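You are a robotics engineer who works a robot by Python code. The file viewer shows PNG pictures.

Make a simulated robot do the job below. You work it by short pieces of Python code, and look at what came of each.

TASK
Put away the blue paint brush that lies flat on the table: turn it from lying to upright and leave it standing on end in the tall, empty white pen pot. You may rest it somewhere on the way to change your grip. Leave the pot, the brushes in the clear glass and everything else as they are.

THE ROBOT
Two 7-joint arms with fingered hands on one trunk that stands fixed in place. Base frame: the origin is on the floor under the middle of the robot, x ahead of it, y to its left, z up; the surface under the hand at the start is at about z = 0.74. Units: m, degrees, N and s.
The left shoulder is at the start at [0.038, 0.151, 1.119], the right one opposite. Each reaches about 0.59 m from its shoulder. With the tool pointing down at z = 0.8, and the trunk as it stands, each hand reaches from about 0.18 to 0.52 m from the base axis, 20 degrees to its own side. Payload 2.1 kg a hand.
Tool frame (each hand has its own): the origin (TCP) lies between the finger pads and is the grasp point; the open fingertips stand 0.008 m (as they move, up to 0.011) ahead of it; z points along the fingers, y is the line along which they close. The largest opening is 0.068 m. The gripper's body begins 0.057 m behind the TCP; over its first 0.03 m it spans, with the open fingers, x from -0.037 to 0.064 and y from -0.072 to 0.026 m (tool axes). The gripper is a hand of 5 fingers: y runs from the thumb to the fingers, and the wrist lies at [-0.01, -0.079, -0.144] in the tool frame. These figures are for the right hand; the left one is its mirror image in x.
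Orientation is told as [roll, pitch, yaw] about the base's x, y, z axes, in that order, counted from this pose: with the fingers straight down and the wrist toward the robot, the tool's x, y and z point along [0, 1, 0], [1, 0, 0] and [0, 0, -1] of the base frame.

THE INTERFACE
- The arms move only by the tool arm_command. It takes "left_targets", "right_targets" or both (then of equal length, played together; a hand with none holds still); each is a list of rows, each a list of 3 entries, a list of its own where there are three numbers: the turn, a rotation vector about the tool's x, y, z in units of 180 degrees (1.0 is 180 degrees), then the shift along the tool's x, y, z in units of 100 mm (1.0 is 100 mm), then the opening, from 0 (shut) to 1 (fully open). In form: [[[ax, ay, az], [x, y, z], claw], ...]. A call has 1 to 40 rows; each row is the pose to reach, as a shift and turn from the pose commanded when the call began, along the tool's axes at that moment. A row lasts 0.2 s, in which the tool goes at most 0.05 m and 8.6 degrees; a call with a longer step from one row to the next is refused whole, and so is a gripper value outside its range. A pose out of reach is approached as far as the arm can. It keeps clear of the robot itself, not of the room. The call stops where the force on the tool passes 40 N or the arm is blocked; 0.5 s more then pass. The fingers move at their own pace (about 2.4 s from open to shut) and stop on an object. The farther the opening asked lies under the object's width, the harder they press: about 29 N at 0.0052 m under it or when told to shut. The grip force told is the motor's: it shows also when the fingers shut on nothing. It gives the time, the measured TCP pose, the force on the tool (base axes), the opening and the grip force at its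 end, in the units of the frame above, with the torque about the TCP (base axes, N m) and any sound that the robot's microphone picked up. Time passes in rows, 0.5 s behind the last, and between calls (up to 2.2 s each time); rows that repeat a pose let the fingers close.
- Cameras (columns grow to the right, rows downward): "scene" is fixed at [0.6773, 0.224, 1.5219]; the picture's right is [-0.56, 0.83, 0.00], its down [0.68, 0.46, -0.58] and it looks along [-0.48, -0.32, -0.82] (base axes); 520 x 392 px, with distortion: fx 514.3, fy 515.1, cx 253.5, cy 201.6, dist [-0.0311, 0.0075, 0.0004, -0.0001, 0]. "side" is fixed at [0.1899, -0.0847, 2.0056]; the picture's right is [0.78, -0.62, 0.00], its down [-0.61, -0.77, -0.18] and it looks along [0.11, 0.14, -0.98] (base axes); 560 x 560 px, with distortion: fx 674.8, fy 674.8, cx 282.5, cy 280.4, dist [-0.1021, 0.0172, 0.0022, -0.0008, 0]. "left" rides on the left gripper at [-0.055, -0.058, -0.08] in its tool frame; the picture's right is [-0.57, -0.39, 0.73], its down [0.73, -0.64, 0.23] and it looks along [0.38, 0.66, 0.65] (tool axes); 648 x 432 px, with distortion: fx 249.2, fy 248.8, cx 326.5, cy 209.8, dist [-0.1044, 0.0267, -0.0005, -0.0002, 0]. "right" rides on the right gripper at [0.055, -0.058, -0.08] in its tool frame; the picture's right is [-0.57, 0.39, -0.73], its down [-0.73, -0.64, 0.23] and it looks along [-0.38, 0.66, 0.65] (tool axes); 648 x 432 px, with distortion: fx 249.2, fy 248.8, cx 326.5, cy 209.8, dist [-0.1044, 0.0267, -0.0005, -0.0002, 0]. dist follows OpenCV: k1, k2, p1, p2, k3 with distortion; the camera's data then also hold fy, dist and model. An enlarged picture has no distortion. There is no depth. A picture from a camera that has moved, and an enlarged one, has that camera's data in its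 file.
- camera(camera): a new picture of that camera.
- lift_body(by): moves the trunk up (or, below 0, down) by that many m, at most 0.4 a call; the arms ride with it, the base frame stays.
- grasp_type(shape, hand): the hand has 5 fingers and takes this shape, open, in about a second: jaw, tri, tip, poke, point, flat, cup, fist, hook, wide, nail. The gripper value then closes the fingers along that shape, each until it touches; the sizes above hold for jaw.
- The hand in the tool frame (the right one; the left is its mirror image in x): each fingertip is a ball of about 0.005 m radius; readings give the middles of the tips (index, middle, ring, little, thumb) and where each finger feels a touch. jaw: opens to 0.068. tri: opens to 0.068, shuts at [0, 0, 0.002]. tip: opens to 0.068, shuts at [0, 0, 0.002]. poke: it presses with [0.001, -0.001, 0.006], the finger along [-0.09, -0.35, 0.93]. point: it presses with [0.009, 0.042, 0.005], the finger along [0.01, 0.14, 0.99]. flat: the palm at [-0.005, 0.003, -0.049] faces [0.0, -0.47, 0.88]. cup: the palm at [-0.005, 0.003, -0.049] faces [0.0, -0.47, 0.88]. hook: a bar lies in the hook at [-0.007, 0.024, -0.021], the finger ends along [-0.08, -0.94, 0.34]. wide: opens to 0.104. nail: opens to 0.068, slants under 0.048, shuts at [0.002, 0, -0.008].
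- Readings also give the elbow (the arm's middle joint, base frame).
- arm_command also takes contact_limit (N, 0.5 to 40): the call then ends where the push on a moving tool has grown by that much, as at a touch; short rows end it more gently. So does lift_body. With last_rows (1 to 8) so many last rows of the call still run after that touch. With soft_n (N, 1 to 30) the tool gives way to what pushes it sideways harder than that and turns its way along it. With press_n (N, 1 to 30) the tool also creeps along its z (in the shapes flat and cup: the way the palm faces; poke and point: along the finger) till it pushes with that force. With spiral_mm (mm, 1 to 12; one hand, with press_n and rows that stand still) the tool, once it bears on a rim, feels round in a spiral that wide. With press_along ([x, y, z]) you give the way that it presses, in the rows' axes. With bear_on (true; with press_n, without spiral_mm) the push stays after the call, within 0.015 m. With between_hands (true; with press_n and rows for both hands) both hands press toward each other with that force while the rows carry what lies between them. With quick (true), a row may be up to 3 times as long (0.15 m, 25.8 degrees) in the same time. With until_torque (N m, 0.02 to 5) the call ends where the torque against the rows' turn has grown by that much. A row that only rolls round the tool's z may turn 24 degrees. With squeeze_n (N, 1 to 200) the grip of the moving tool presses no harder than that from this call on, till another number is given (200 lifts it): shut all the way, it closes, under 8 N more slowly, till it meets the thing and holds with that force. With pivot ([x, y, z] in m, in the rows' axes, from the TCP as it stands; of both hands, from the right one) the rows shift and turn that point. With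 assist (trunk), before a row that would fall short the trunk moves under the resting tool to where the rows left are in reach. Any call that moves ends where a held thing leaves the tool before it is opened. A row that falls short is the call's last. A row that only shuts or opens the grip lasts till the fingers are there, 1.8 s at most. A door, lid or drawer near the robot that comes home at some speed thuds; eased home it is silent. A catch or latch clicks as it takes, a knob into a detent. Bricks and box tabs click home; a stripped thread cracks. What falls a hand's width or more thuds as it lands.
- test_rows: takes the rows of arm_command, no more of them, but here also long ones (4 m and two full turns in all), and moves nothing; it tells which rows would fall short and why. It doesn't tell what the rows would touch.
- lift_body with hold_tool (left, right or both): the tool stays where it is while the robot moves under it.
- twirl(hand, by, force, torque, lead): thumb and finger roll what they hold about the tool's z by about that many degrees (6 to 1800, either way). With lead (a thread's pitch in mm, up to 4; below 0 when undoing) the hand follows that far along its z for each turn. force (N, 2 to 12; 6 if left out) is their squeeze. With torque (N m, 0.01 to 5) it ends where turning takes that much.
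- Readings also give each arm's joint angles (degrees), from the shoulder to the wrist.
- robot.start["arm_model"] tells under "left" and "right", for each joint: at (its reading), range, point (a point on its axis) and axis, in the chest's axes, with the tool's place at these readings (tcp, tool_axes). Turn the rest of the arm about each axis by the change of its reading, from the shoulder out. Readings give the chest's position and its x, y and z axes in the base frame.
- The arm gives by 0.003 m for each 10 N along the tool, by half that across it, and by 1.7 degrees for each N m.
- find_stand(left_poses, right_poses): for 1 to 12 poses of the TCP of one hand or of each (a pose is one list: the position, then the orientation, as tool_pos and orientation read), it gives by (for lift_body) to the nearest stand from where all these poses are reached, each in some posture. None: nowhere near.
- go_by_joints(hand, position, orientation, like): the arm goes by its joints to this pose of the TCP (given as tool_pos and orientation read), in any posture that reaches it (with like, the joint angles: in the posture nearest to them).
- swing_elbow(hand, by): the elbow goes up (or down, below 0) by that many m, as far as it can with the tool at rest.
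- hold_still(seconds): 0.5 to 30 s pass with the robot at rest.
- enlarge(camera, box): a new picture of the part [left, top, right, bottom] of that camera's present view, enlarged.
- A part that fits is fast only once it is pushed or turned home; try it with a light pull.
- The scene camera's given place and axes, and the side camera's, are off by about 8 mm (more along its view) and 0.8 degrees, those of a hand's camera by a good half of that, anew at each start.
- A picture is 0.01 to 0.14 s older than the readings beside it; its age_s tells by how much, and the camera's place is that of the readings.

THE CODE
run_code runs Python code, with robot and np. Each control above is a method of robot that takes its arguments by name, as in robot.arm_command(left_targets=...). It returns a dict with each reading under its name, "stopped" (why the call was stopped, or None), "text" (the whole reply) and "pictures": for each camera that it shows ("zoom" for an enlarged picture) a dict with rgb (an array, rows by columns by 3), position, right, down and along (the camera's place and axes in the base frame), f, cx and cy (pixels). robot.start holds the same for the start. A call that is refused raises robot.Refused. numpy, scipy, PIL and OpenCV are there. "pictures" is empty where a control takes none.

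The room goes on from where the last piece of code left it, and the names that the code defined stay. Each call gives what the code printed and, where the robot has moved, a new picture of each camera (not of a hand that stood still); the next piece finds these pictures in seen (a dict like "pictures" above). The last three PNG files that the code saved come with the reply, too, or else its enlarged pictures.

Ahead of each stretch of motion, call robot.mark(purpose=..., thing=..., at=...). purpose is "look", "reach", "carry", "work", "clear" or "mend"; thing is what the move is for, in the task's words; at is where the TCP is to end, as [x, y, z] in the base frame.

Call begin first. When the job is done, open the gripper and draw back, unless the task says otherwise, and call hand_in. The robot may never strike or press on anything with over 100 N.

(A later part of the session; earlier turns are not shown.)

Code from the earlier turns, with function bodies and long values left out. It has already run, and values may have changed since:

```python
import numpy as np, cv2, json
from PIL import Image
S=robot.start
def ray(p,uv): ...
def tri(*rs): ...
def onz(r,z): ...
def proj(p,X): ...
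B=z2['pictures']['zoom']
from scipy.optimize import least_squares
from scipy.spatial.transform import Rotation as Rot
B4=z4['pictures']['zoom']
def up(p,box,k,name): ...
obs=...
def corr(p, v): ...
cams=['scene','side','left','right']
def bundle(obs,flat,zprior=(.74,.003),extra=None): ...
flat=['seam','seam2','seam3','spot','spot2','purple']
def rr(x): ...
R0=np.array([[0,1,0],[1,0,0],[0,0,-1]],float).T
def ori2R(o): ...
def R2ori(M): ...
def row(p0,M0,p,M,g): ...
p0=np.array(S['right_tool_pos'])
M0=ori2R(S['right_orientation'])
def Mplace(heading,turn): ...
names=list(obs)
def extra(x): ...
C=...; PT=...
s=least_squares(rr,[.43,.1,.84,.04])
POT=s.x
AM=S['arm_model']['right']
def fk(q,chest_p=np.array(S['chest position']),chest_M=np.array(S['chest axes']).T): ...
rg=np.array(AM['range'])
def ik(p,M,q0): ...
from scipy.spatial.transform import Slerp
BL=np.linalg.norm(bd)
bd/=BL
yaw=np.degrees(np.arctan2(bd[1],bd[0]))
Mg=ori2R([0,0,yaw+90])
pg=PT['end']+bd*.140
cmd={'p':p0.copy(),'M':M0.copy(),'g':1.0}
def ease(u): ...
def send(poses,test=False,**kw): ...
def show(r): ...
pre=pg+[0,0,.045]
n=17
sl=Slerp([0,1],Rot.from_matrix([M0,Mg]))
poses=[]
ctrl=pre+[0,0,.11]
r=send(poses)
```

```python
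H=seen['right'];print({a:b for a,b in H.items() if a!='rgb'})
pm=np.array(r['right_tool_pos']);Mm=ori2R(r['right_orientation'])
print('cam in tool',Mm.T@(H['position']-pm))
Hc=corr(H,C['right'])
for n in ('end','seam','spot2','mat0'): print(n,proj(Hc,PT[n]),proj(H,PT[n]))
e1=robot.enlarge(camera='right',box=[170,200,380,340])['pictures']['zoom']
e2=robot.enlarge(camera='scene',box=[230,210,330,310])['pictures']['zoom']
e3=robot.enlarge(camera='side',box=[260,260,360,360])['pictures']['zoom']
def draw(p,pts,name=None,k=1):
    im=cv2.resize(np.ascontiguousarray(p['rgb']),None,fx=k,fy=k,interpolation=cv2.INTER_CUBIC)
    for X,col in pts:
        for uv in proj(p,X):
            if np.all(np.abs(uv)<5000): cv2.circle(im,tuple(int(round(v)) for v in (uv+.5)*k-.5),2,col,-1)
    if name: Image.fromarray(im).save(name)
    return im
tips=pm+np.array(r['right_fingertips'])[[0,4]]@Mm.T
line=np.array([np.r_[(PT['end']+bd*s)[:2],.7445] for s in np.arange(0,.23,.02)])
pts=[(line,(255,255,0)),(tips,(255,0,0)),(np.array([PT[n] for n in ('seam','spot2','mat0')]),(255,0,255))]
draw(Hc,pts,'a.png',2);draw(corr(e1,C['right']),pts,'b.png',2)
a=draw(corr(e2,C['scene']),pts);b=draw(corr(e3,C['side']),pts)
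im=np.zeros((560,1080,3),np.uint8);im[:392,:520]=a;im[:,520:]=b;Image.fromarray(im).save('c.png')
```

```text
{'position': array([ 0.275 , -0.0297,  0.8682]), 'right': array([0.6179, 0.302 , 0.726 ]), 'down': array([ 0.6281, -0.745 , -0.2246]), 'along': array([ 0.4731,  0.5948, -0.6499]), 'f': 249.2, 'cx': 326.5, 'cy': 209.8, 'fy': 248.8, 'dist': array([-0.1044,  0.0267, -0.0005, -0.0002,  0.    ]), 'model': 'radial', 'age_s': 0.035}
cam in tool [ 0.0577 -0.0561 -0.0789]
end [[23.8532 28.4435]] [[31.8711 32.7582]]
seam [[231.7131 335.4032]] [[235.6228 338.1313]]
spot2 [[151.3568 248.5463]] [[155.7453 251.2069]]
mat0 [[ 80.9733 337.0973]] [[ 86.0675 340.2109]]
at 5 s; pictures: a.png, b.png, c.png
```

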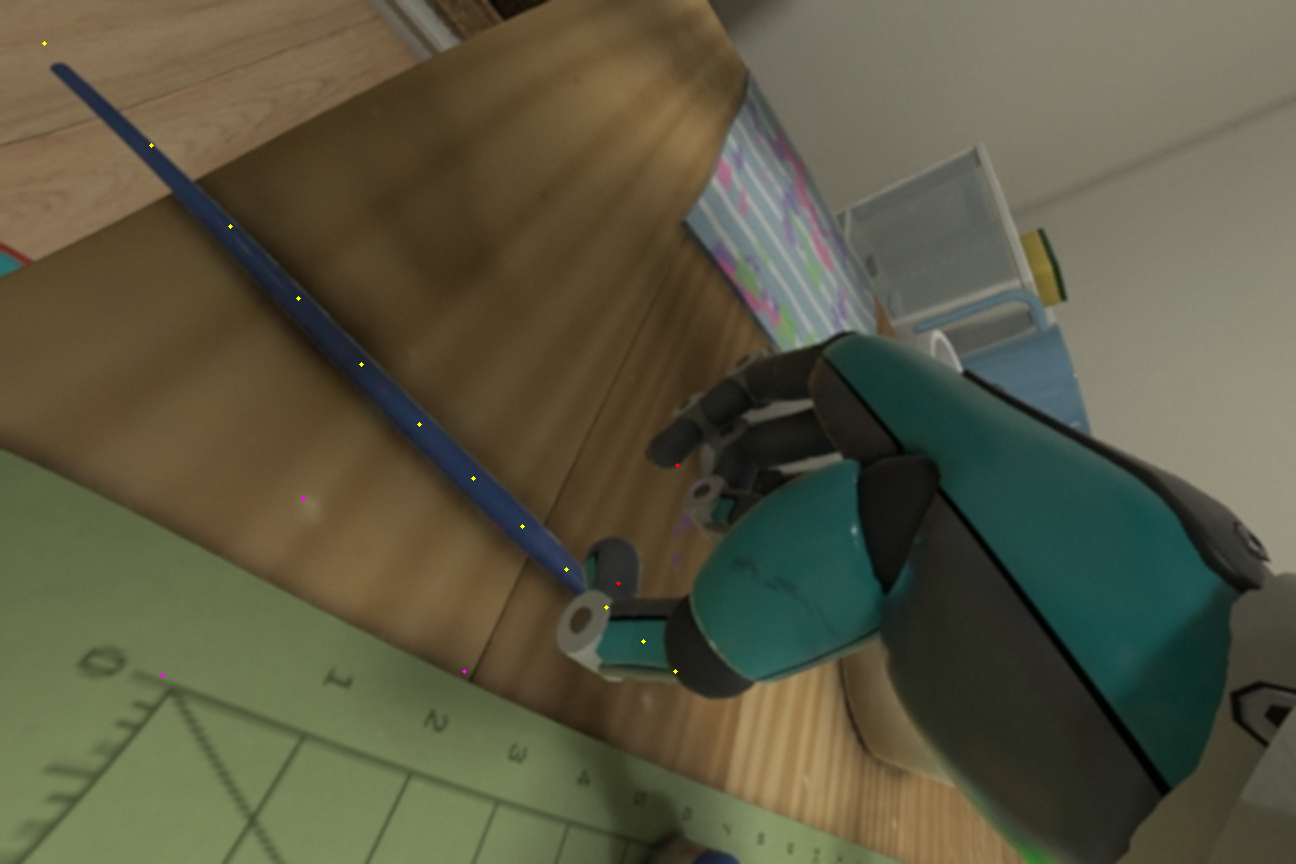

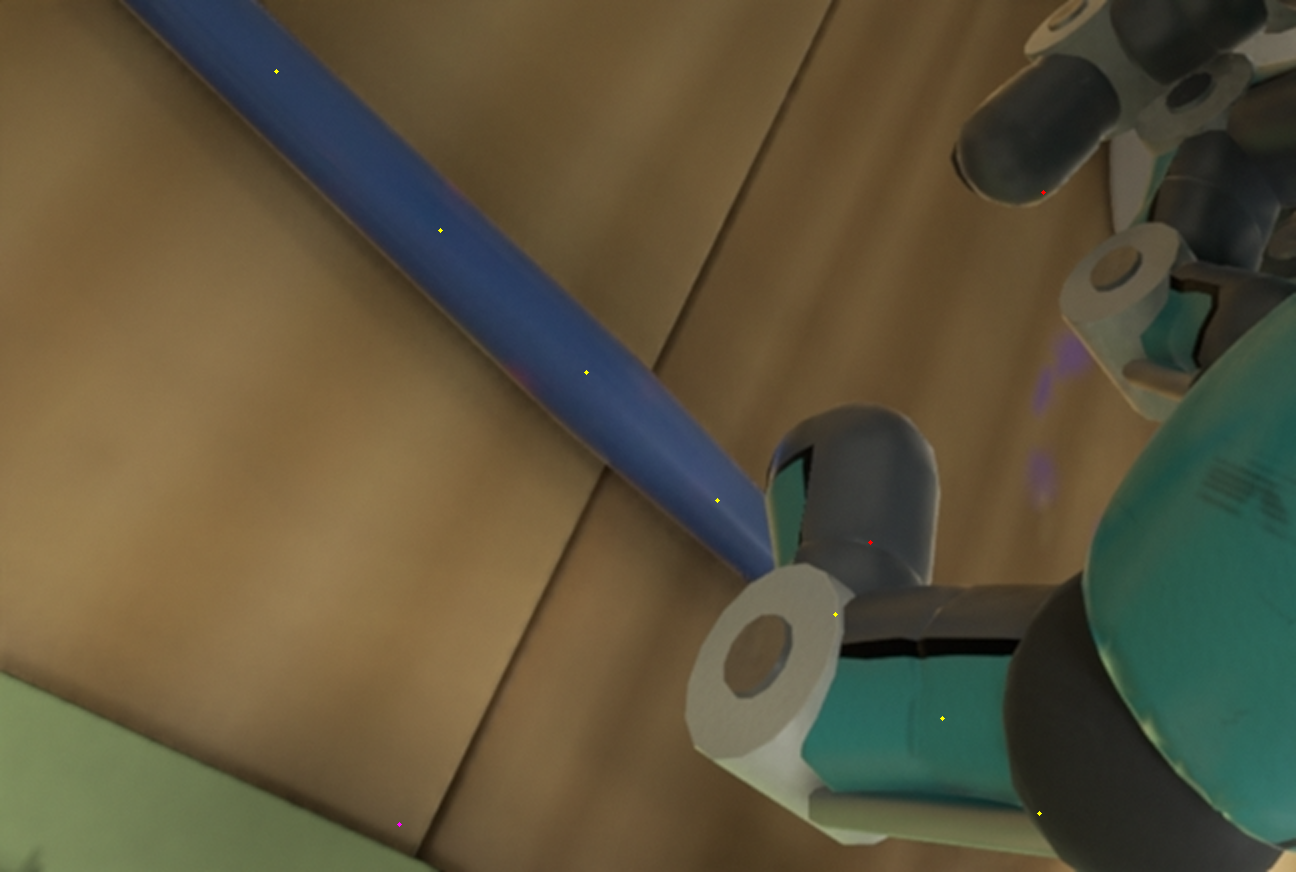

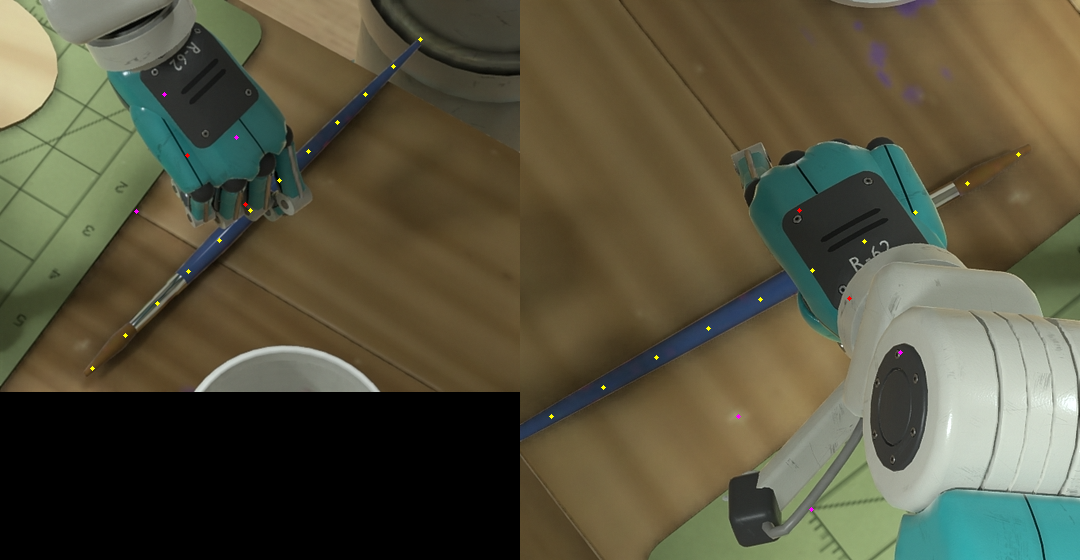

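```python
def intool(p,Mm,pos=(.055,-.058,-.08)):
    q=dict(p);q['position']=np.array(pos)
    for k in ('right','down','along'): q[k]=Mm.T@p[k]
    return q
for cc in (np.zeros(6),C['right']):
    T=corr(intool(e1,Mm),cc)
    for uv in [(268,75),(440,238),(586,378),(712,498)]: print('brush',onz(ray(T,np.array(uv)/2),.0441))
    for uv in [(1010,152),(856,475)]:
        o,d=ray(T,np.array(uv)/2);print('tip',onz((o,d),-.0073),o+d*(.001-o[0])/d[0])
    print('width',onz(ray(T,np.array((655,372))/2),.0441),onz(ray(T,np.array((607,465))/2),.0441))
print(fk(r['right_joint angles'],np.array(r['chest position']),np.array(r['chest axes']).T)[0],fk(S['right_joint angles'])[0])
```

```text
brush [ 0.0411 -0.0002  0.0441]
brush [0.0205 0.0002 0.0441]
brush [0.0007 0.0004 0.0441]
brush [-0.0183  0.0006  0.0441]
tip [ 0.0052  0.0136 -0.0073] [ 0.001   0.0196 -0.0012]
tip [ 0.0037 -0.0157 -0.0073] [ 0.001  -0.0135 -0.0035]
width [-0.005   0.0059  0.0441] [-0.0064 -0.0044  0.0441]
brush [0.0388 0.0005 0.0441]
brush [0.0179 0.0008 0.0441]
brush [-0.0021  0.0009  0.0441]
brush [-0.0213  0.0011  0.0441]
tip [ 0.0022  0.0149 -0.0073] [ 0.001   0.0165 -0.0056]
tip [ 0.0008 -0.015  -0.0073] [ 0.001  -0.0152 -0.0076]
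width [-0.0079  0.0065  0.0441] [-0.0092 -0.0039  0.0441]
[0.3355 0.0173 0.7909] [ 0.3922 -0.1203  1.0805]
at 5 s; pictures: none, as the robot has not moved
```

```python
pg2=pg+Mg[:,1]*.0007
a=cmd['p'].copy()
r=send([(a+(pg2-a)*ease(i/6),Mg,.32) for i in range(1,7)]);show(r)
assert r['stopped'] is None
r=send([(pg2,Mg,.32)]*4,press_n=3);show(r)
if r['right_force'][2]>1.5:
    r=send([(pg2,Mg,0)]*2,press_n=3,squeeze_n=5);show(r)
```

```text
time: 7.2
right_tool_pos: [0.338, 0.0184, 0.7437]
right_orientation: [0.0, 0.3, 81.2]
right_force: [0.0, -0.3, 0.5]
right_ft_torque: [-0.03, -0.02, 0.01]
right_opening: 0.0203
right_grip_force: 0.0
right_shape: nail
right_fingertips: [[0.0008, 0.0162, -0.007], [-0.0059, -0.0024, -0.031], [-0.0157, -0.0056, -0.0354], [-0.0236, -0.0051, -0.0402], [0.0011, -0.0165, -0.0077]]
right_joint angles: [48.1, 15.7, -73.5, 63.2, 77.1, -43.7, -49.5]
right_elbow: [0.1908, -0.1888, 0.9674]
right joints allow a turn about the tool's z of: [120.0, -30.0]
trunk travel left (down, up): [-0.359, 0.544]
chest position: [0.0224, 0.0012, 1.1214]
chest axes: [[0.9965, -0.0001, -0.0835], [0.0, 1.0, -0.001], [0.0835, 0.001, 0.9965]]
time: 8.3
right_tool_pos: [0.3374, 0.0194, 0.7404]
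right_orientation: [0.0, 0.3, 81.2]
right_force: [0.2, 0.3, 0.7]
right_mean force: [0.1, 0.19, -0.29]
right_ft_torque: [0.02, -0.04, 0.01]
right_opening: 0.0203
right_grip_force: 0.2
right_shape: nail
right_fingertips: [[0.0008, 0.0162, -0.007], [-0.0059, -0.0024, -0.031], [-0.0157, -0.0056, -0.0354], [-0.0236, -0.0051, -0.0402], [0.0011, -0.0165, -0.0077]]
right_joint angles: [47.7, 15.2, -73.5, 62.2, 77.4, -43.3, -50.4]
right_elbow: [0.1917, -0.1844, 0.9653]
right joints allow a turn about the tool's z of: [120.0, -30.0]
trunk travel left (down, up): [-0.359, 0.544]
chest position: [0.0224, 0.0013, 1.1214]
chest axes: [[0.9965, -0.0001, -0.0835], [0.0, 1.0, -0.0011], [0.0835, 0.0011, 0.9965]]
at 8 s; pictures: scene, right, side
```

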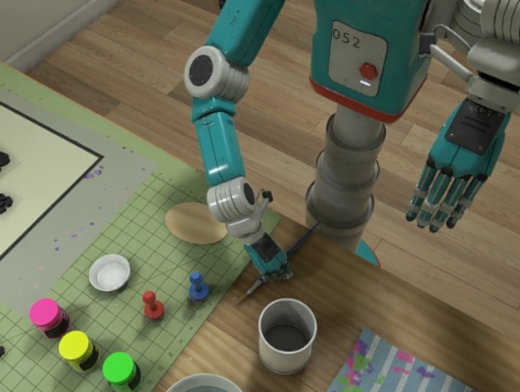

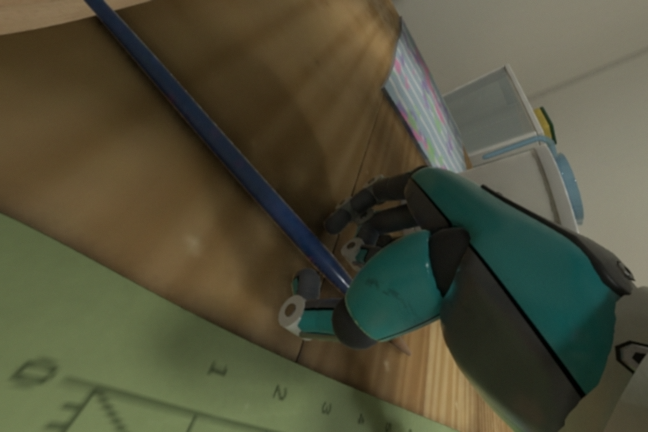

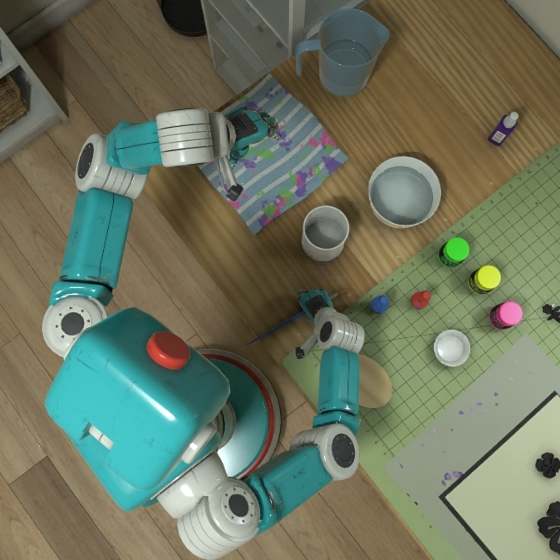

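```python
r=send([(pg2,Mg,.32)]*8,press_n=3);show(r)
if r['right_force'][2]>1.5:
    r=send([(pg2,Mg,0)]*2,press_n=3,squeeze_n=5);show(r)
```

```text
time: 10.2
right_tool_pos: [0.3391, 0.0192, 0.738]
right_orientation: [0.1, 0.2, 81.2]
right_force: [-0.7, 0.5, 2.6]
right_mean force: [0.18, 0.25, 1.61]
right_ft_torque: [0.06, 0.01, -0.04]
right_opening: 0.0213
right_grip_force: 0.1
right_shape: nail
right_fingertips: [[0.001, 0.015, -0.0076], [-0.0059, -0.0024, -0.031], [-0.0157, -0.0056, -0.0354], [-0.0236, -0.0051, -0.0402], [0.0011, -0.0165, -0.0077]]
right_touch: [[0.0024, 0.0143, -0.0034], -, -, -, -]
right_joint angles: [47.4, 14.4, -73.1, 60.3, 78.3, -43.0, -52.2]
right_elbow: [0.1904, -0.1833, 0.9599]
right joints allow a turn about the tool's z of: [120.0, -20.0]
trunk travel left (down, up): [-0.359, 0.544]
chest position: [0.0219, 0.0015, 1.1214]
chest axes: [[0.9965, -0.0001, -0.083], [0.0, 1.0, -0.0012], [0.083, 0.0012, 0.9965]]
time: 11.8
right_tool_pos: [0.3392, 0.0187, 0.7375]
right_orientation: [0.1, 0.3, 81.2]
right_force: [0.0, -0.1, 2.1]
right_mean force: [0.43, -0.22, 1.46]
right_ft_torque: [0.01, 0.02, -0.02]
right_opening: 0.0061
right_grip_force: 5.0
right_shape: nail
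right_fingertips: [[0.0029, 0.006, -0.0073], [-0.0057, -0.0016, -0.0347], [-0.0161, -0.0048, -0.0396], [-0.0242, -0.0064, -0.0435], [0.0022, -0.0088, -0.0077]]
right_touch: [[0.0023, 0.0026, -0.0068], -, -, -, [0.0012, -0.0054, -0.0084]]
right_joint angles: [47.4, 14.4, -73.2, 60.3, 78.2, -43.0, -52.1]
right_elbow: [0.194, -0.1813, 0.9642]
right joints allow a turn about the tool's z of: [120.0, -20.0]
trunk travel left (down, up): [-0.359, 0.544]
chest position: [0.0223, 0.0012, 1.1214]
chest axes: [[0.9965, -0.0001, -0.0833], [0.0001, 1.0, -0.001], [0.0833, 0.001, 0.9965]]
at 12 s; pictures: scene, right, side
```

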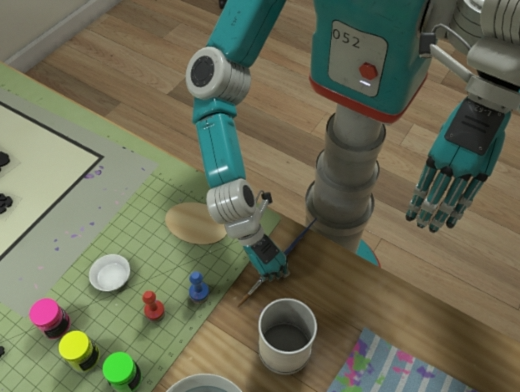

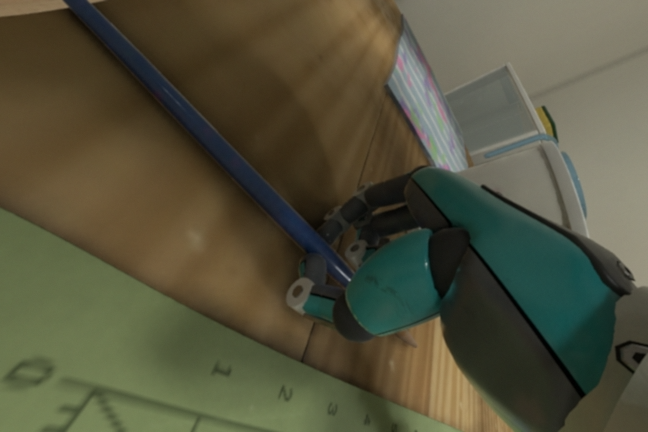

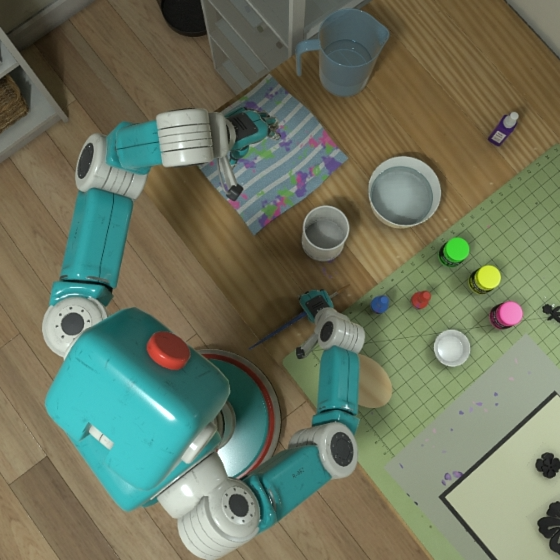

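```python
cmd['p']=np.array([pg2[0],pg2[1],.7373])
robot.mark(purpose='carry',thing='blue paint brush',at=[0.474,0.104,0.876])
a=cmd['p'].copy()
r=send([(a+[0,0,.008*i],Mg,0) for i in range(1,7)]);show(r)
```

```text
time: 13.5
right_tool_pos: [0.3367, 0.0183, 0.7832]
right_orientation: [0.1, 0.3, 81.2]
right_force: [-0.1, 0.0, -0.3]
right_ft_torque: [-0.01, 0.0, 0.04]
right_opening: 0.0056
right_grip_force: 5.0
right_shape: nail
right_fingertips: [[0.0016, 0.0068, -0.008], [-0.0063, -0.002, -0.0375], [-0.0157, -0.0041, -0.0412], [-0.0239, -0.0043, -0.0455], [0.0022, -0.0088, -0.0077]]
right_touch: [[0.002, 0.0033, -0.0082], -, -, -, [0.0026, -0.0064, -0.0074]]
right_joint angles: [51.2, 21.2, -73.1, 77.3, 72.7, -49.0, -37.6]
right_elbow: [0.1973, -0.2074, 0.9795]
right joints allow a turn about the tool's z of: [140.0, -50.0]
trunk travel left (down, up): [-0.359, 0.544]
chest position: [0.0224, 0.0012, 1.1214]
chest axes: [[0.9965, -0.0001, -0.0835], [0.0, 1.0, -0.0009], [0.0835, 0.0009, 0.9965]]
at 14 s; pictures: scene, right, side
```

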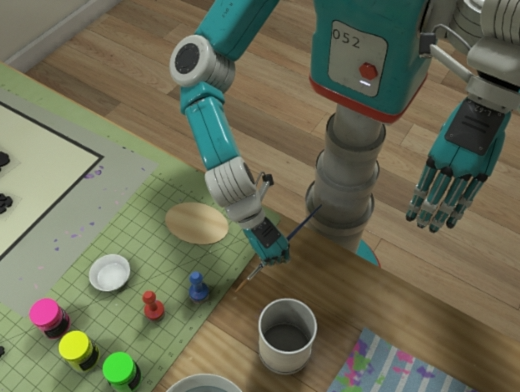

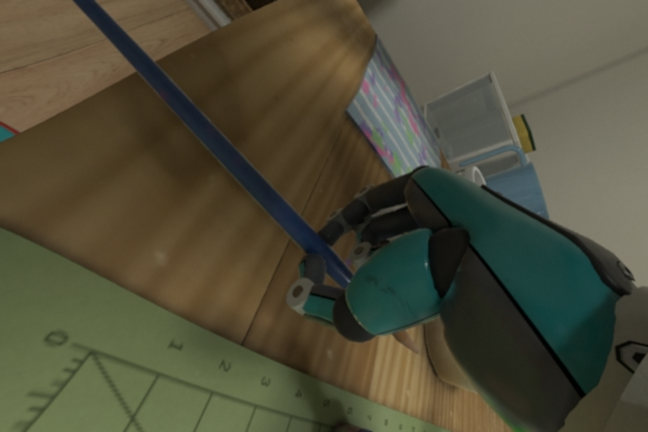

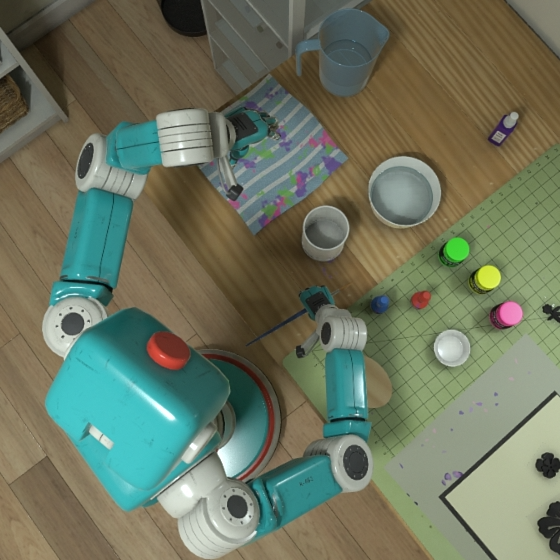

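```python
r_lift=r
f1=robot.enlarge(camera='scene',box=[215,195,345,300])['pictures']['zoom']
f2=robot.enlarge(camera='side',box=[240,260,350,370])['pictures']['zoom']
f3=robot.enlarge(camera='right',box=[260,190,440,370])['pictures']['zoom']
```

```text
at 14 s; pictures: 034_zoom.png, 035_zoom.png, 036_zoom.png
```

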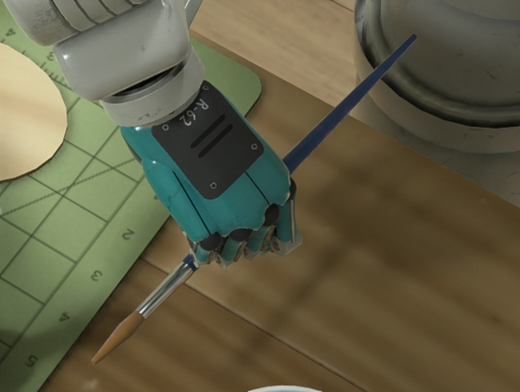

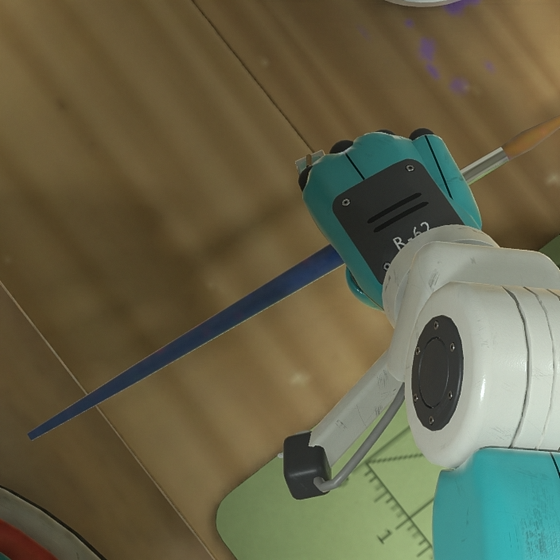

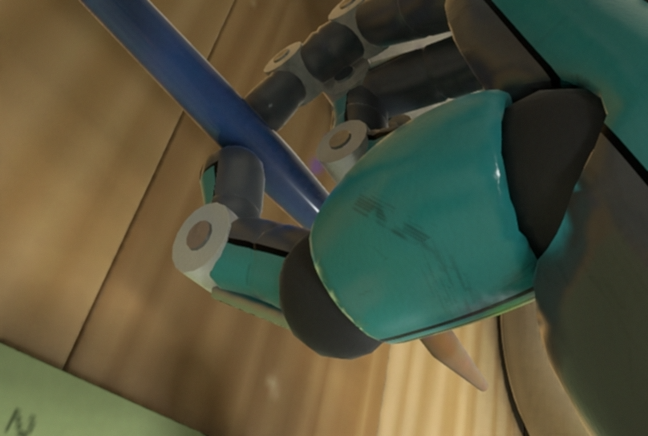

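```python
E,ee=tri(ray(corr(f1,C['scene']),(415,37)),ray(corr(f2,C['side']),(29,436)))
F1,ef=tri(ray(corr(f1,C['scene']),(141,313)),ray(corr(f2,C['side']),(505,153)))
pt=np.array([.3385,.019,.7843])
print(E,ee,F1,ef,np.linalg.norm(E-F1));Et=Mg.T@(E-pt);Ft=Mg.T@(F1-pt);print(Et,Ft)
ax_t=(Ft-Et)/np.linalg.norm(Ft-Et);print(ax_t)
# pot inside
Bc=corr(B4,C['side'])
print('inner rim',[round(float(np.linalg.norm(onz(ray(Bc,uv),POT[2])[:2]-POT[:2])),4) for uv in [(287,108),(419,238),(152,238),(284,366)]])
print('floor',[round(float(np.linalg.norm(onz(ray(Bc,uv),.745)[:2]-POT[:2])),4) for uv in [(266,186),(190,207),(360,220)]])
print('base',[round(float(np.linalg.norm(onz(ray(Bc,uv),.741)[:2]-POT[:2])),4) for uv in [(266,444),(133,315),(370,393)]])
hd=-3.0
dl=np.array([np.cos(np.radians(hd)),np.sin(np.radians(hd)),0])
# hand orientation that gives the brush a lean (deg) away from the hand
def Mlean(lean,ax_t):
    fix=Rot.align_vectors([[-1,0,0]],[ax_t])[0].as_matrix()
    return Mplace(hd,90-lean)@fix
Mab=Mlean(8,ax_t)
Eab=np.array([POT[0],POT[1],POT[2]+.028]);pab=Eab-Mab@Et;print(pab,R2ori(Mab))
a=cmd['p'].copy();sl=Slerp([0,1],Rot.from_matrix([Mg,Mab]));poses=[];n=24
c1=a+[0,0,.13];c2=pab+[-.05,-.06,.015]
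for i in range(1,n+1):
    u=ease(i/n)
    p=(1-u)**3*a+3*u*(1-u)**2*c1+3*u*u*(1-u)*c2+u**3*pab;M=sl(u).as_matrix()
    poses.append((p,M,0));e=p+M@Et
    print(p,e,round(float(np.linalg.norm(e[:2]-POT[:2])),3),p+M@(Et+ax_t*BL))
Mf=Mlean(15,ax_t);pf=np.array([POT[0],POT[1],.746])+dl*.004-Mf@Et;print(pf)
print(send(poses+[(pf,Mf,0)],test=True)['text'])
```

```text
[0.1983 0.036  0.7857] [0.00026178104883629974, 0.00026178104883632576] [0.3918 0.0113 0.7953] [0.0005258773552203258, 0.0005258773552202427] 0.19527836858431202
[ 0.1412 -0.0043 -0.0014] [-0.0538  0.0004 -0.011 ]
[-0.9985  0.0244 -0.049 ]
inner rim [0.0375, 0.0381, 0.0381, 0.0385]
floor [0.0399, 0.0407, 0.041]
base [0.0407, 0.0412, 0.04]
[0.4649 0.1088 1.0039] [-79.1877  -1.3815  86.7711]
[0.3393 0.0201 0.7873] [0.1991 0.0371 0.7877] 0.249 [0.4229 0.0086 0.8003]
[0.3394 0.0202 0.7929] [0.1992 0.037  0.7905] 0.249 [0.4227 0.0087 0.8077]
[0.3397 0.0203 0.8019] [0.1996 0.0369 0.7949] 0.248 [0.4225 0.009  0.8193]
[0.3405 0.0206 0.8137] [0.2008 0.0369 0.8007] 0.247 [0.4225 0.0096 0.8347]
[0.342  0.0212 0.8279] [0.2032 0.0371 0.8075] 0.245 [0.4228 0.0105 0.8532]
[0.3445 0.0222 0.844 ] [0.2071 0.0376 0.815 ] 0.241 [0.4236 0.0119 0.8742]
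[0.348  0.0238 0.8613] [0.2129 0.0385 0.8231] 0.235 [0.425  0.0139 0.8969]
[0.3528 0.0259 0.8795] [0.2208 0.04   0.8312] 0.227 [0.4269 0.0165 0.9207]
[0.3588 0.0288 0.8978] [0.2309 0.042  0.8393] 0.217 [0.4295 0.02   0.9449]
[0.366  0.0324 0.9159] [0.2433 0.0447 0.8469] 0.204 [0.4326 0.0242 0.9686]
[0.3743 0.0368 0.9331] [0.2578 0.048  0.8539] 0.189 [0.4362 0.0293 0.9913]
[0.3833 0.0419 0.949 ] [0.2741 0.0521 0.86  ] 0.173 [0.4401 0.0351 1.0124]
[0.393  0.0478 0.9632] [0.2918 0.0568 0.8651] 0.154 [0.4441 0.0416 1.0313]
[0.403  0.0542 0.9754] [0.3104 0.0621 0.869 ] 0.135 [0.4482 0.0488 1.0476]
[0.4129 0.0611 0.9854] [0.3293 0.0678 0.8718] 0.115 [0.4521 0.0564 1.0612]
[0.4226 0.0684 0.9933] [0.3482 0.074  0.8733] 0.096 [0.4557 0.0643 1.0718]
[0.4317 0.0757 0.9989] [0.3663 0.0802 0.8738] 0.076 [0.4589 0.0723 1.0798]
[0.4399 0.0829 1.0026] [0.3832 0.0865 0.8733] 0.058 [0.4616 0.0801 1.0851]
[0.4472 0.0898 1.0046] [0.3984 0.0925 0.8721] 0.042 [0.4638 0.0874 1.0883]
[0.4534 0.0959 1.0053] [0.4116 0.0979 0.8704] 0.028 [0.4656 0.094  1.0898]
[0.4583 0.1012 1.0052] [0.4223 0.1026 0.8686] 0.016 [0.4669 0.0996 1.0901]
[0.4619 0.1053 1.0047] [0.4303 0.1062 0.867 ] 0.007 [0.4677 0.104  1.0898]
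[0.4641 0.1078 1.0041] [0.4353 0.1085 0.8658] 0.002 [0.4682 0.1067 1.0894]
[0.4649 0.1088 1.0039] [0.437  0.1093 0.8654] 0.0 [0.4684 0.1077 1.0892]
[0.4855 0.1077 0.88  ]
every row is in reach
right fingertips at the last pose, as now bent (base frame): [[0.476, 0.113, 0.88], [0.449, 0.106, 0.897], [0.449, 0.104, 0.907], [0.448, 0.103, 0.916], [0.475, 0.098, 0.88]]
at 14 s; pictures: scene, side
```

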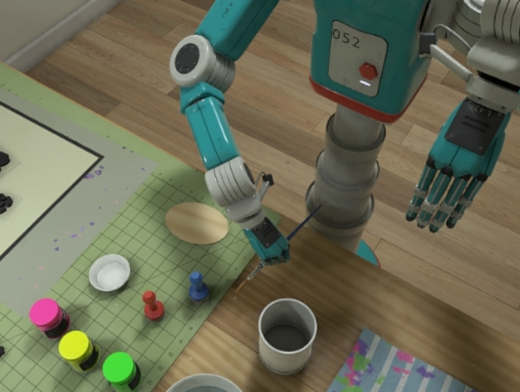

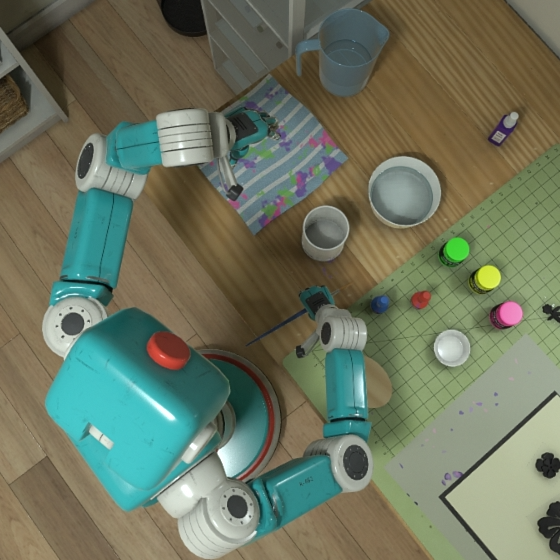

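```python
robot.mark(purpose='carry',thing='blue paint brush',at=[float(v) for v in pf])
r=send(poses);show(r);r_ab=r
```

```text
time: 18.5
right_tool_pos: [0.4627, 0.1086, 1.0042]
right_orientation: [-79.3, -1.4, 87.0]
right_force: [0.6, 0.3, -0.3]
right_ft_torque: [0.03, -0.02, 0.0]
right_opening: 0.0006
right_grip_force: 5.3
right_shape: nail
right_fingertips: [[0.0021, 0.0043, -0.0067], [-0.0063, -0.002, -0.0375], [-0.016, -0.0031, -0.0421], [-0.0238, -0.0045, -0.0451], [0.0006, -0.0074, -0.0082]]
right_touch: [[-0.0007, 0.0013, -0.0044], -, -, -, [0.0005, -0.0045, -0.0037]]
right_joint angles: [64.4, 6.1, -72.0, 85.8, -7.3, -41.3, -17.5]
right_elbow: [0.233, -0.1517, 1.0158]
right joints allow a turn about the tool's z of: [40.0, -90.0]
trunk travel left (down, up): [-0.359, 0.544]
chest position: [0.0224, 0.0029, 1.1214]
chest axes: [[0.9965, -0.0001, -0.0837], [0.0, 1.0, -0.0016], [0.0837, 0.0016, 0.9965]]
at 19 s; pictures: scene, right, side
```

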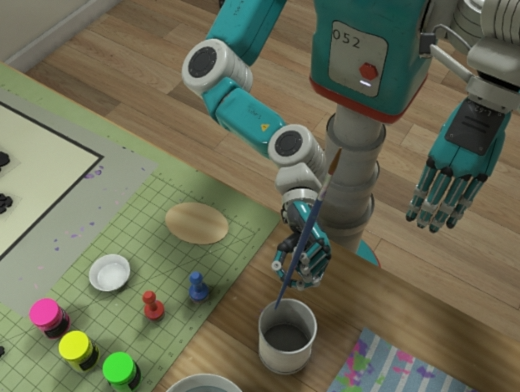

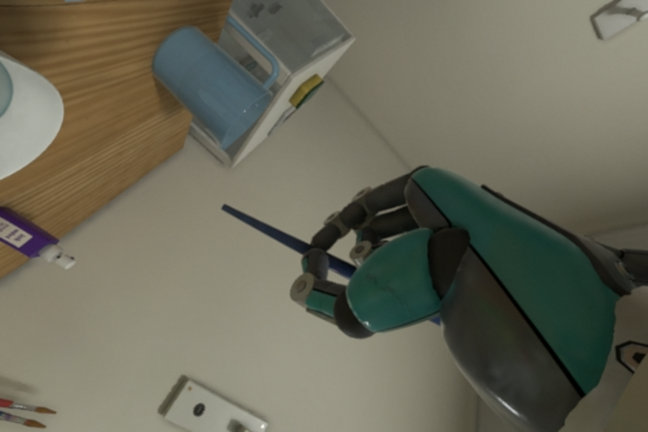

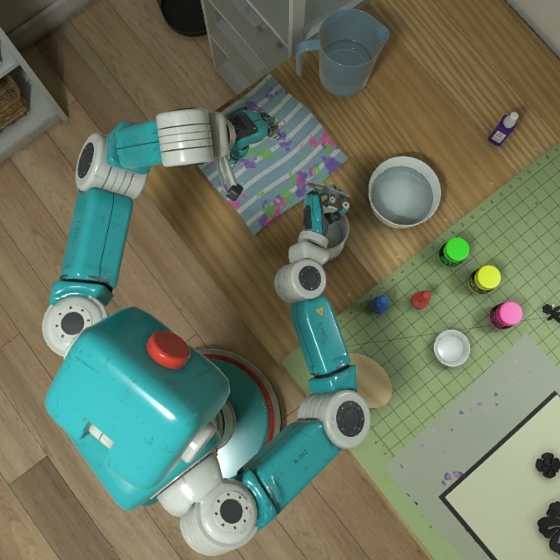

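```python
g1=robot.enlarge(camera='scene',box=[190,140,430,320])['pictures']['zoom']
g2=robot.enlarge(camera='side',box=[280,160,374,254])['pictures']['zoom']
g3=robot.enlarge(camera='right',box=[205,170,460,340])['pictures']['zoom']
g4=robot.enlarge(camera='scene',box=[258,225,345,290])['pictures']['zoom']
Image.fromarray(np.hstack([g1['rgb'],g4['rgb']])).save('a.png');Image.fromarray(g2['rgb']).save('b.png');Image.fromarray(g3['rgb']).save('c.png')
```

```text
at 19 s; pictures: a.png, b.png, c.png
```

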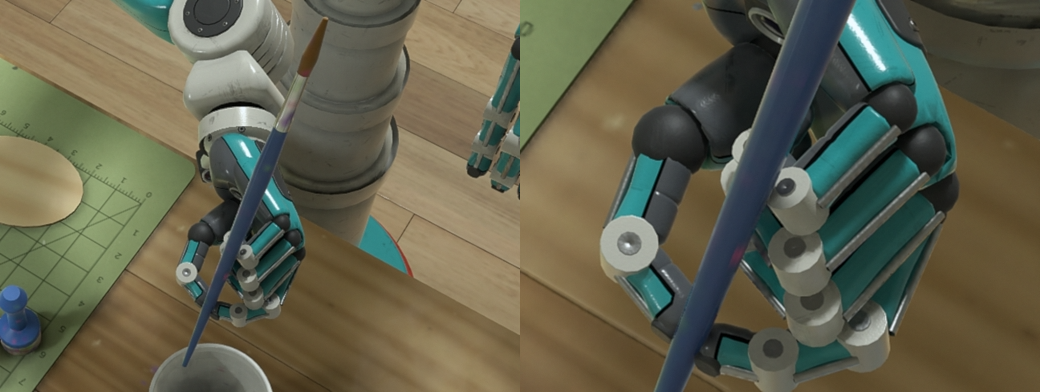

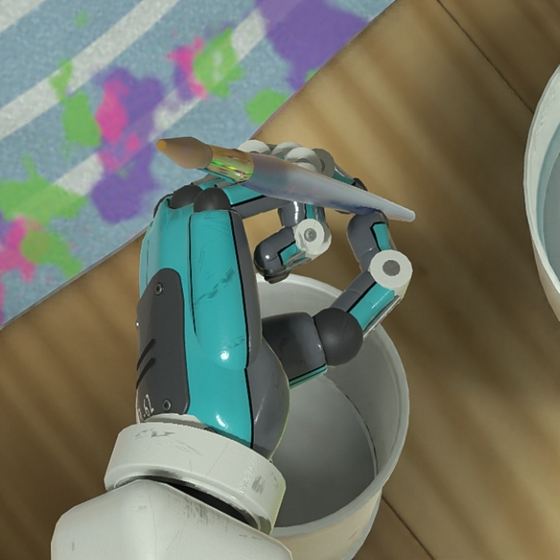

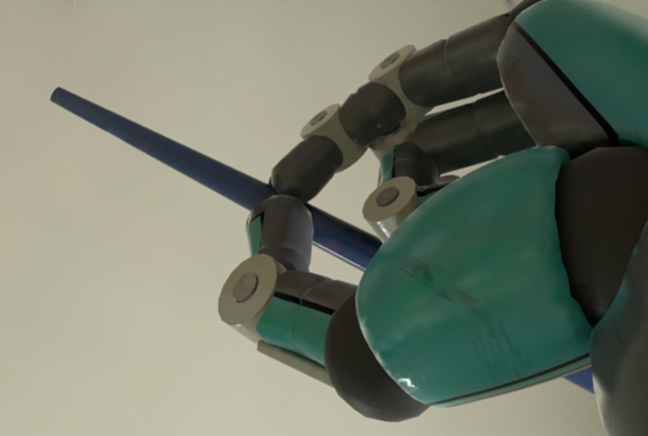

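```python
E,ee=tri(ray(corr(g1,C['scene']),(186,364)),ray(corr(g2,C['side']),(412,217)),ray(corr(g3,C['right']),(55,94)))
T_,et=tri(ray(corr(g1,C['scene']),(325,19)),ray(corr(g2,C['side']),(161,144)))
print(E,ee,T_,et,np.linalg.norm(T_-E))
axw=(T_-E)/np.linalg.norm(T_-E);print(axw,np.degrees(np.arccos(axw[2])))
pt=cmd['p']+[-.001,-.0005,0]
Et2=Mab.T@(E-pt);ax2=Mab.T@axw;print(Et2,ax2,'at x=0',Et2-ax2*Et2[0]/ax2[0],-Et2[0]/ax2[0])
c=robot.camera(camera='right');print(c['text'])
d=np.abs(c['pictures']['right']['rgb'].astype(int)-seen['right']['rgb']).sum(2);print(d.max(),d[195:250,215:310].mean(),d.mean())
print(proj(seen['right'],E),proj(corr(seen['scene'],C['scene']),np.array([E,T_])))
Image.fromarray(np.vstack([cv2.resize(np.ascontiguousarray(p['rgb'][185:305,205:385]),None,fx=5,fy=5,interpolation=cv2.INTER_CUBIC) for p in (r_ab['pictures']['right'] if 'right' in r_ab['pictures'] else seen['right'],c['pictures']['right'])])).save('a.png')
print(r_ab['pictures'].keys())
g5=robot.enlarge(camera='right',box=[265,215,373,287])['pictures']['zoom'];Image.fromarray(g5['rgb']).save('b.png')
g6=robot.enlarge(camera='scene',box=[248,250,335,315])['pictures']['zoom'];Image.fromarray(g6['rgb']).resize((1040,784),Image.BICUBIC).save('c.png')
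```

```text
[0.472 0.106 0.959] [0.0026962223583577687, 0.0011747709409679265, 0.0021366971008523034] [0.3836 0.1147 1.1671] [0.0009577791037671989, 0.0009577791037672031] 0.22627724842857483
[-0.3908  0.0384  0.9197] 23.120510314891273
[ 0.0425 -0.0028  0.0165] [-0.8291  0.0385 -0.5578] at x=0 [ 0.     -0.0009 -0.0121] 0.0512397282144351
taken
17 4.149473684210526 3.813121570644719
[[232.3541 207.0519]] [[273.893  308.8096]
 [339.3721 148.1916]]
dict_keys([])
at 19 s; pictures: a.png, b.png, c.png
```

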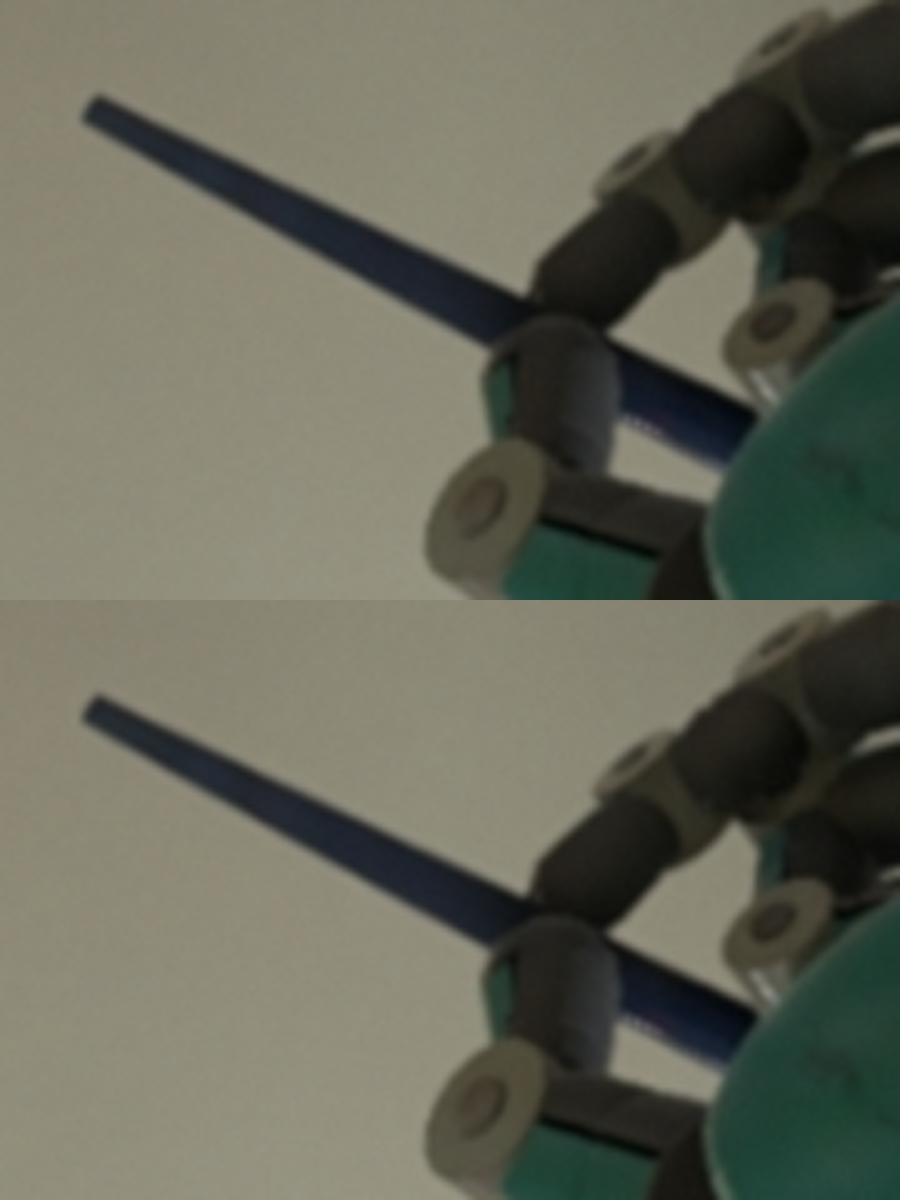

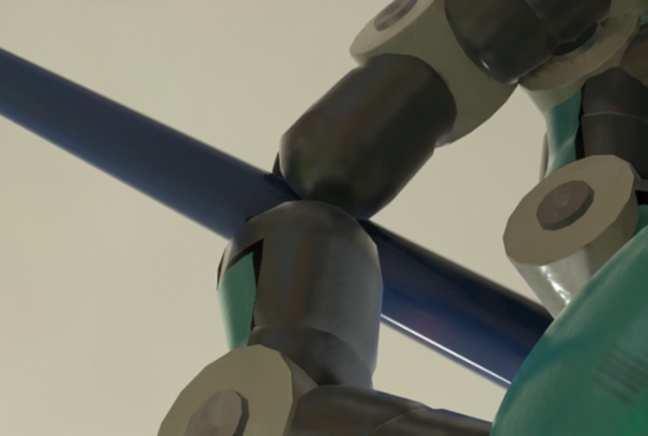

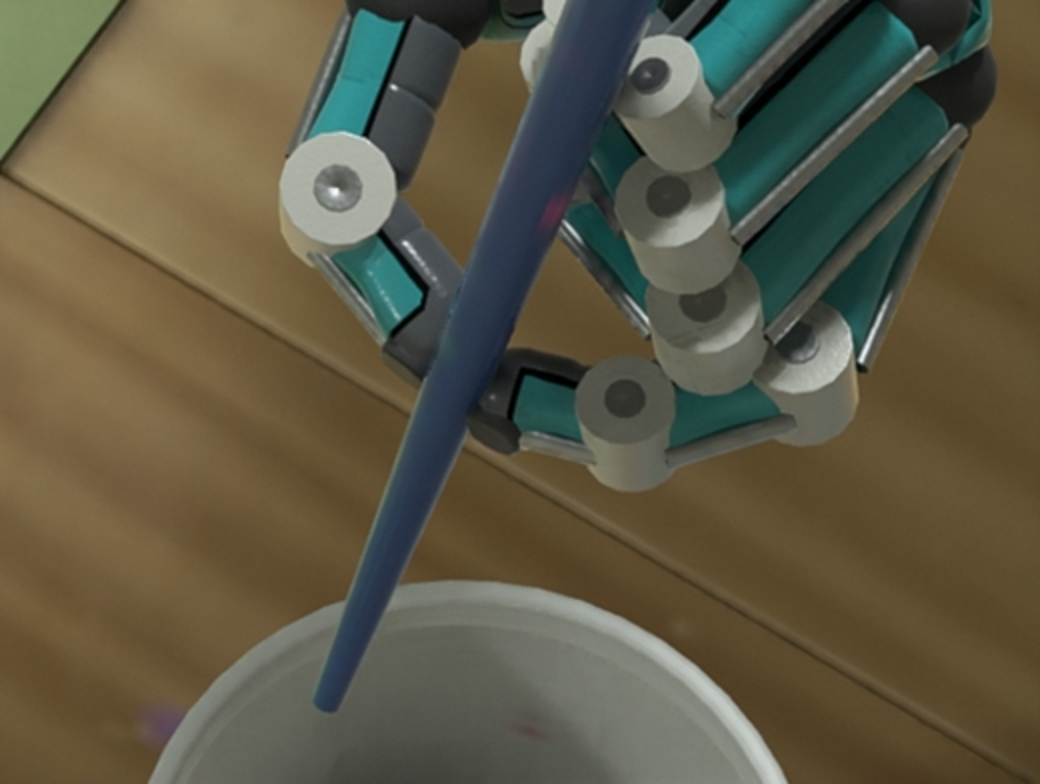

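```python
def endpix(p):
    g=p['rgb'].astype(float).mean(2)[198:218,215:240];bg=np.median(g[:3]);w=np.clip(1-g/bg-.1,0,1)
    return round(float(w.sum()),2),round(float((w.sum(0)*np.arange(25)).sum()/w.sum()),2)
print({k:v.get('age_s') for k,v in seen.items()},endpix(seen['right']),[g.get('age_s') for g in (g1,g2,g3,g5)])
for i in range(5):
    c=robot.camera(camera='right');print(c.get('time'),c['pictures']['right']['age_s'],endpix(c['pictures']['right']))
E,ee=tri(ray(corr(g1,C['scene']),(186,364)),ray(corr(g6,C['scene']),(163,353)),ray(corr(g2,C['side']),(410,216)))
print(E,ee,np.linalg.norm(T_-E));axw=(T_-E)/np.linalg.norm(T_-E)
Et2=Mab.T@(E-pt);ax2=Mab.T@axw;print(Et2,ax2,'at x=0',Et2-ax2*Et2[0]/ax2[0],-Et2[0]/ax2[0])
Tc=corr(intool(g3,ori2R(r['right_orientation'])),C['right'])
o,d=ray(Tc,(55,94));print('hand cam end',tri((o,d),(np.array([0,-.0016,-.004]),ax2)))
print('thumb joint',Mab.T@(tri(ray(corr(g6,C['scene']),(169,94)),ray(corr(g2,C['side']),(391,268)))[0]-pt))
# handle width profile from the start picture
Bc=corr(B,C['side']);nrm=np.array([-bd[1],bd[0],0])
from scipy.ndimage import map_coordinates
bl=B['rgb'][...,2].astype(float)-B['rgb'][...,0]
for s_ in np.arange(.005,.165,.01):
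    X=np.array([np.r_[(PT['end']+bd*s_+nrm*t)[:2],.744] for t in np.arange(-.01,.01,.0001)]);uv=proj(Bc,X)
    print(round(s_,3),(map_coordinates(bl,uv[:,::-1].T,order=1)>0).sum()/10,end='; ')
```

```text
{'scene': 0.078, 'right': 0.044, 'left': 0.033, 'side': 0.064} (69.81, 16.08) [0.078, 0.064, 0.044, 0.044]
None 0.044 (69.13, 16.08)
None 0.044 (69.87, 16.08)
None 0.044 (69.47, 16.09)
None 0.044 (70.23, 16.08)
None 0.044 (69.1, 16.08)
[0.4717 0.1075 0.9611] [0.0012281650644546242, 0.000531532896630694, 0.0013808588859592485] 0.22421428409237618
[ 0.0406 -0.0014  0.0157] [-0.8282  0.0322 -0.5595] at x=0 [ 0.      0.0002 -0.0117] 0.04897944490968198
hand cam end (array([ 0.0391, -0.0029,  0.0223]), [0.00022602198704785442, 0.0002260219870478603])
thumb joint [-0.0033 -0.0189 -0.0177]
0.005 3.1; 0.015 3.8; 0.025 4.5; 0.035 4.9; 0.045 5.6; 0.055 5.3; 0.065 6.2; 0.075 6.6; 0.085 6.9; 0.095 7.3; 0.105 7.5; 0.115 7.6; 0.125 8.2; 0.135 8.7; 0.145 8.5; 0.155 7.6;
at 19 s; pictures: none, as the robot has not moved
```

```python
pin_t=np.array([0,-.0016,-.005]);Et2=pin_t-ax2*.047
want=np.array([0,0,1.])*np.cos(np.radians(4))-dl*np.sin(np.radians(4))
Mf=Rot.align_vectors([want],[Mab@ax2])[0].as_matrix()@Mab
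pf=np.array([POT[0],POT[1],.849])-dl*.008-Mf@pin_t
print(pf,R2ori(Mf))
a=cmd['p'].copy();sl=Slerp([0,1],Rot.from_matrix([Mab,Mf]));poses=[];n=10
c1=pf+[0,0,.09]
for i in range(1,n+1):
    u=ease(i/n);p=(1-u)**2*a+2*u*(1-u)*c1+u*u*pf;M=sl(ease(min(1,i/8))).as_matrix()
    poses.append((p,M,0));print(p,p+M@Et2)
t=send(poses,test=True)['text'];print(t)
if 'every row is in reach' in t:
    robot.mark(purpose='carry',thing='blue paint brush',at=[float(v) for v in pf])
    r=send(poses);show(r)
```

```text
[0.4335 0.1111 0.8466] [-59.9574  -1.9037  86.2626]
[0.4631 0.1089 1.0001] [0.476  0.1061 0.9576]
[0.4587 0.1092 0.9896] [0.4699 0.1066 0.9467]
[0.4528 0.1097 0.9738] [0.4617 0.1072 0.9302]
[0.4466 0.1101 0.9537] [0.4529 0.1079 0.9097]
[0.4413 0.1105 0.9309] [0.4448 0.1086 0.8866]
[0.4373 0.1108 0.9071] [0.4385 0.1091 0.8627]
[0.4349 0.111  0.8844] [0.4344 0.1094 0.8399]
[0.4338 0.1111 0.865 ] [0.4326 0.1095 0.8206]
[0.4335 0.1111 0.8516] [0.4323 0.1096 0.8071]
[0.4335 0.1111 0.8466] [0.4323 0.1096 0.8021]
every row is in reach
right fingertips at the last pose, as now bent (base frame): [[0.425, 0.114, 0.848], [0.402, 0.109, 0.87], [0.403, 0.108, 0.881], [0.405, 0.106, 0.889], [0.424, 0.103, 0.849]]
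time: 21.0
right_tool_pos: [0.4307, 0.1096, 0.8461]
right_orientation: [-60.1, -2.0, 86.2]
right_force: [-0.5, 0.4, 0.1]
right_ft_torque: [0.03, -0.01, 0.05]
right_opening: 0.0015
right_grip_force: 5.0
right_shape: nail
right_fingertips: [[0.0022, 0.0038, -0.0089], [-0.0063, -0.002, -0.0375], [-0.016, -0.0031, -0.0421], [-0.0238, -0.0045, -0.0451], [0.0006, -0.0074, -0.0082]]
right_touch: [[-0.0001, 0.0013, -0.0044], -, -, -, [0.0001, -0.0035, -0.0043]]
right_joint angles: [48.6, 2.0, -74.1, 68.4, -11.2, -28.3, -9.2]
right_elbow: [0.1934, -0.137, 0.9655]
right joints allow a turn about the tool's z of: [20.0, -70.0]
trunk travel left (down, up): [-0.359, 0.544]
chest position: [0.0228, 0.003, 1.1188]
chest axes: [[0.9965, -0.0001, -0.084], [0.0, 1.0, -0.0016], [0.084, 0.0016, 0.9965]]
at 21 s; pictures: scene, right, side
```

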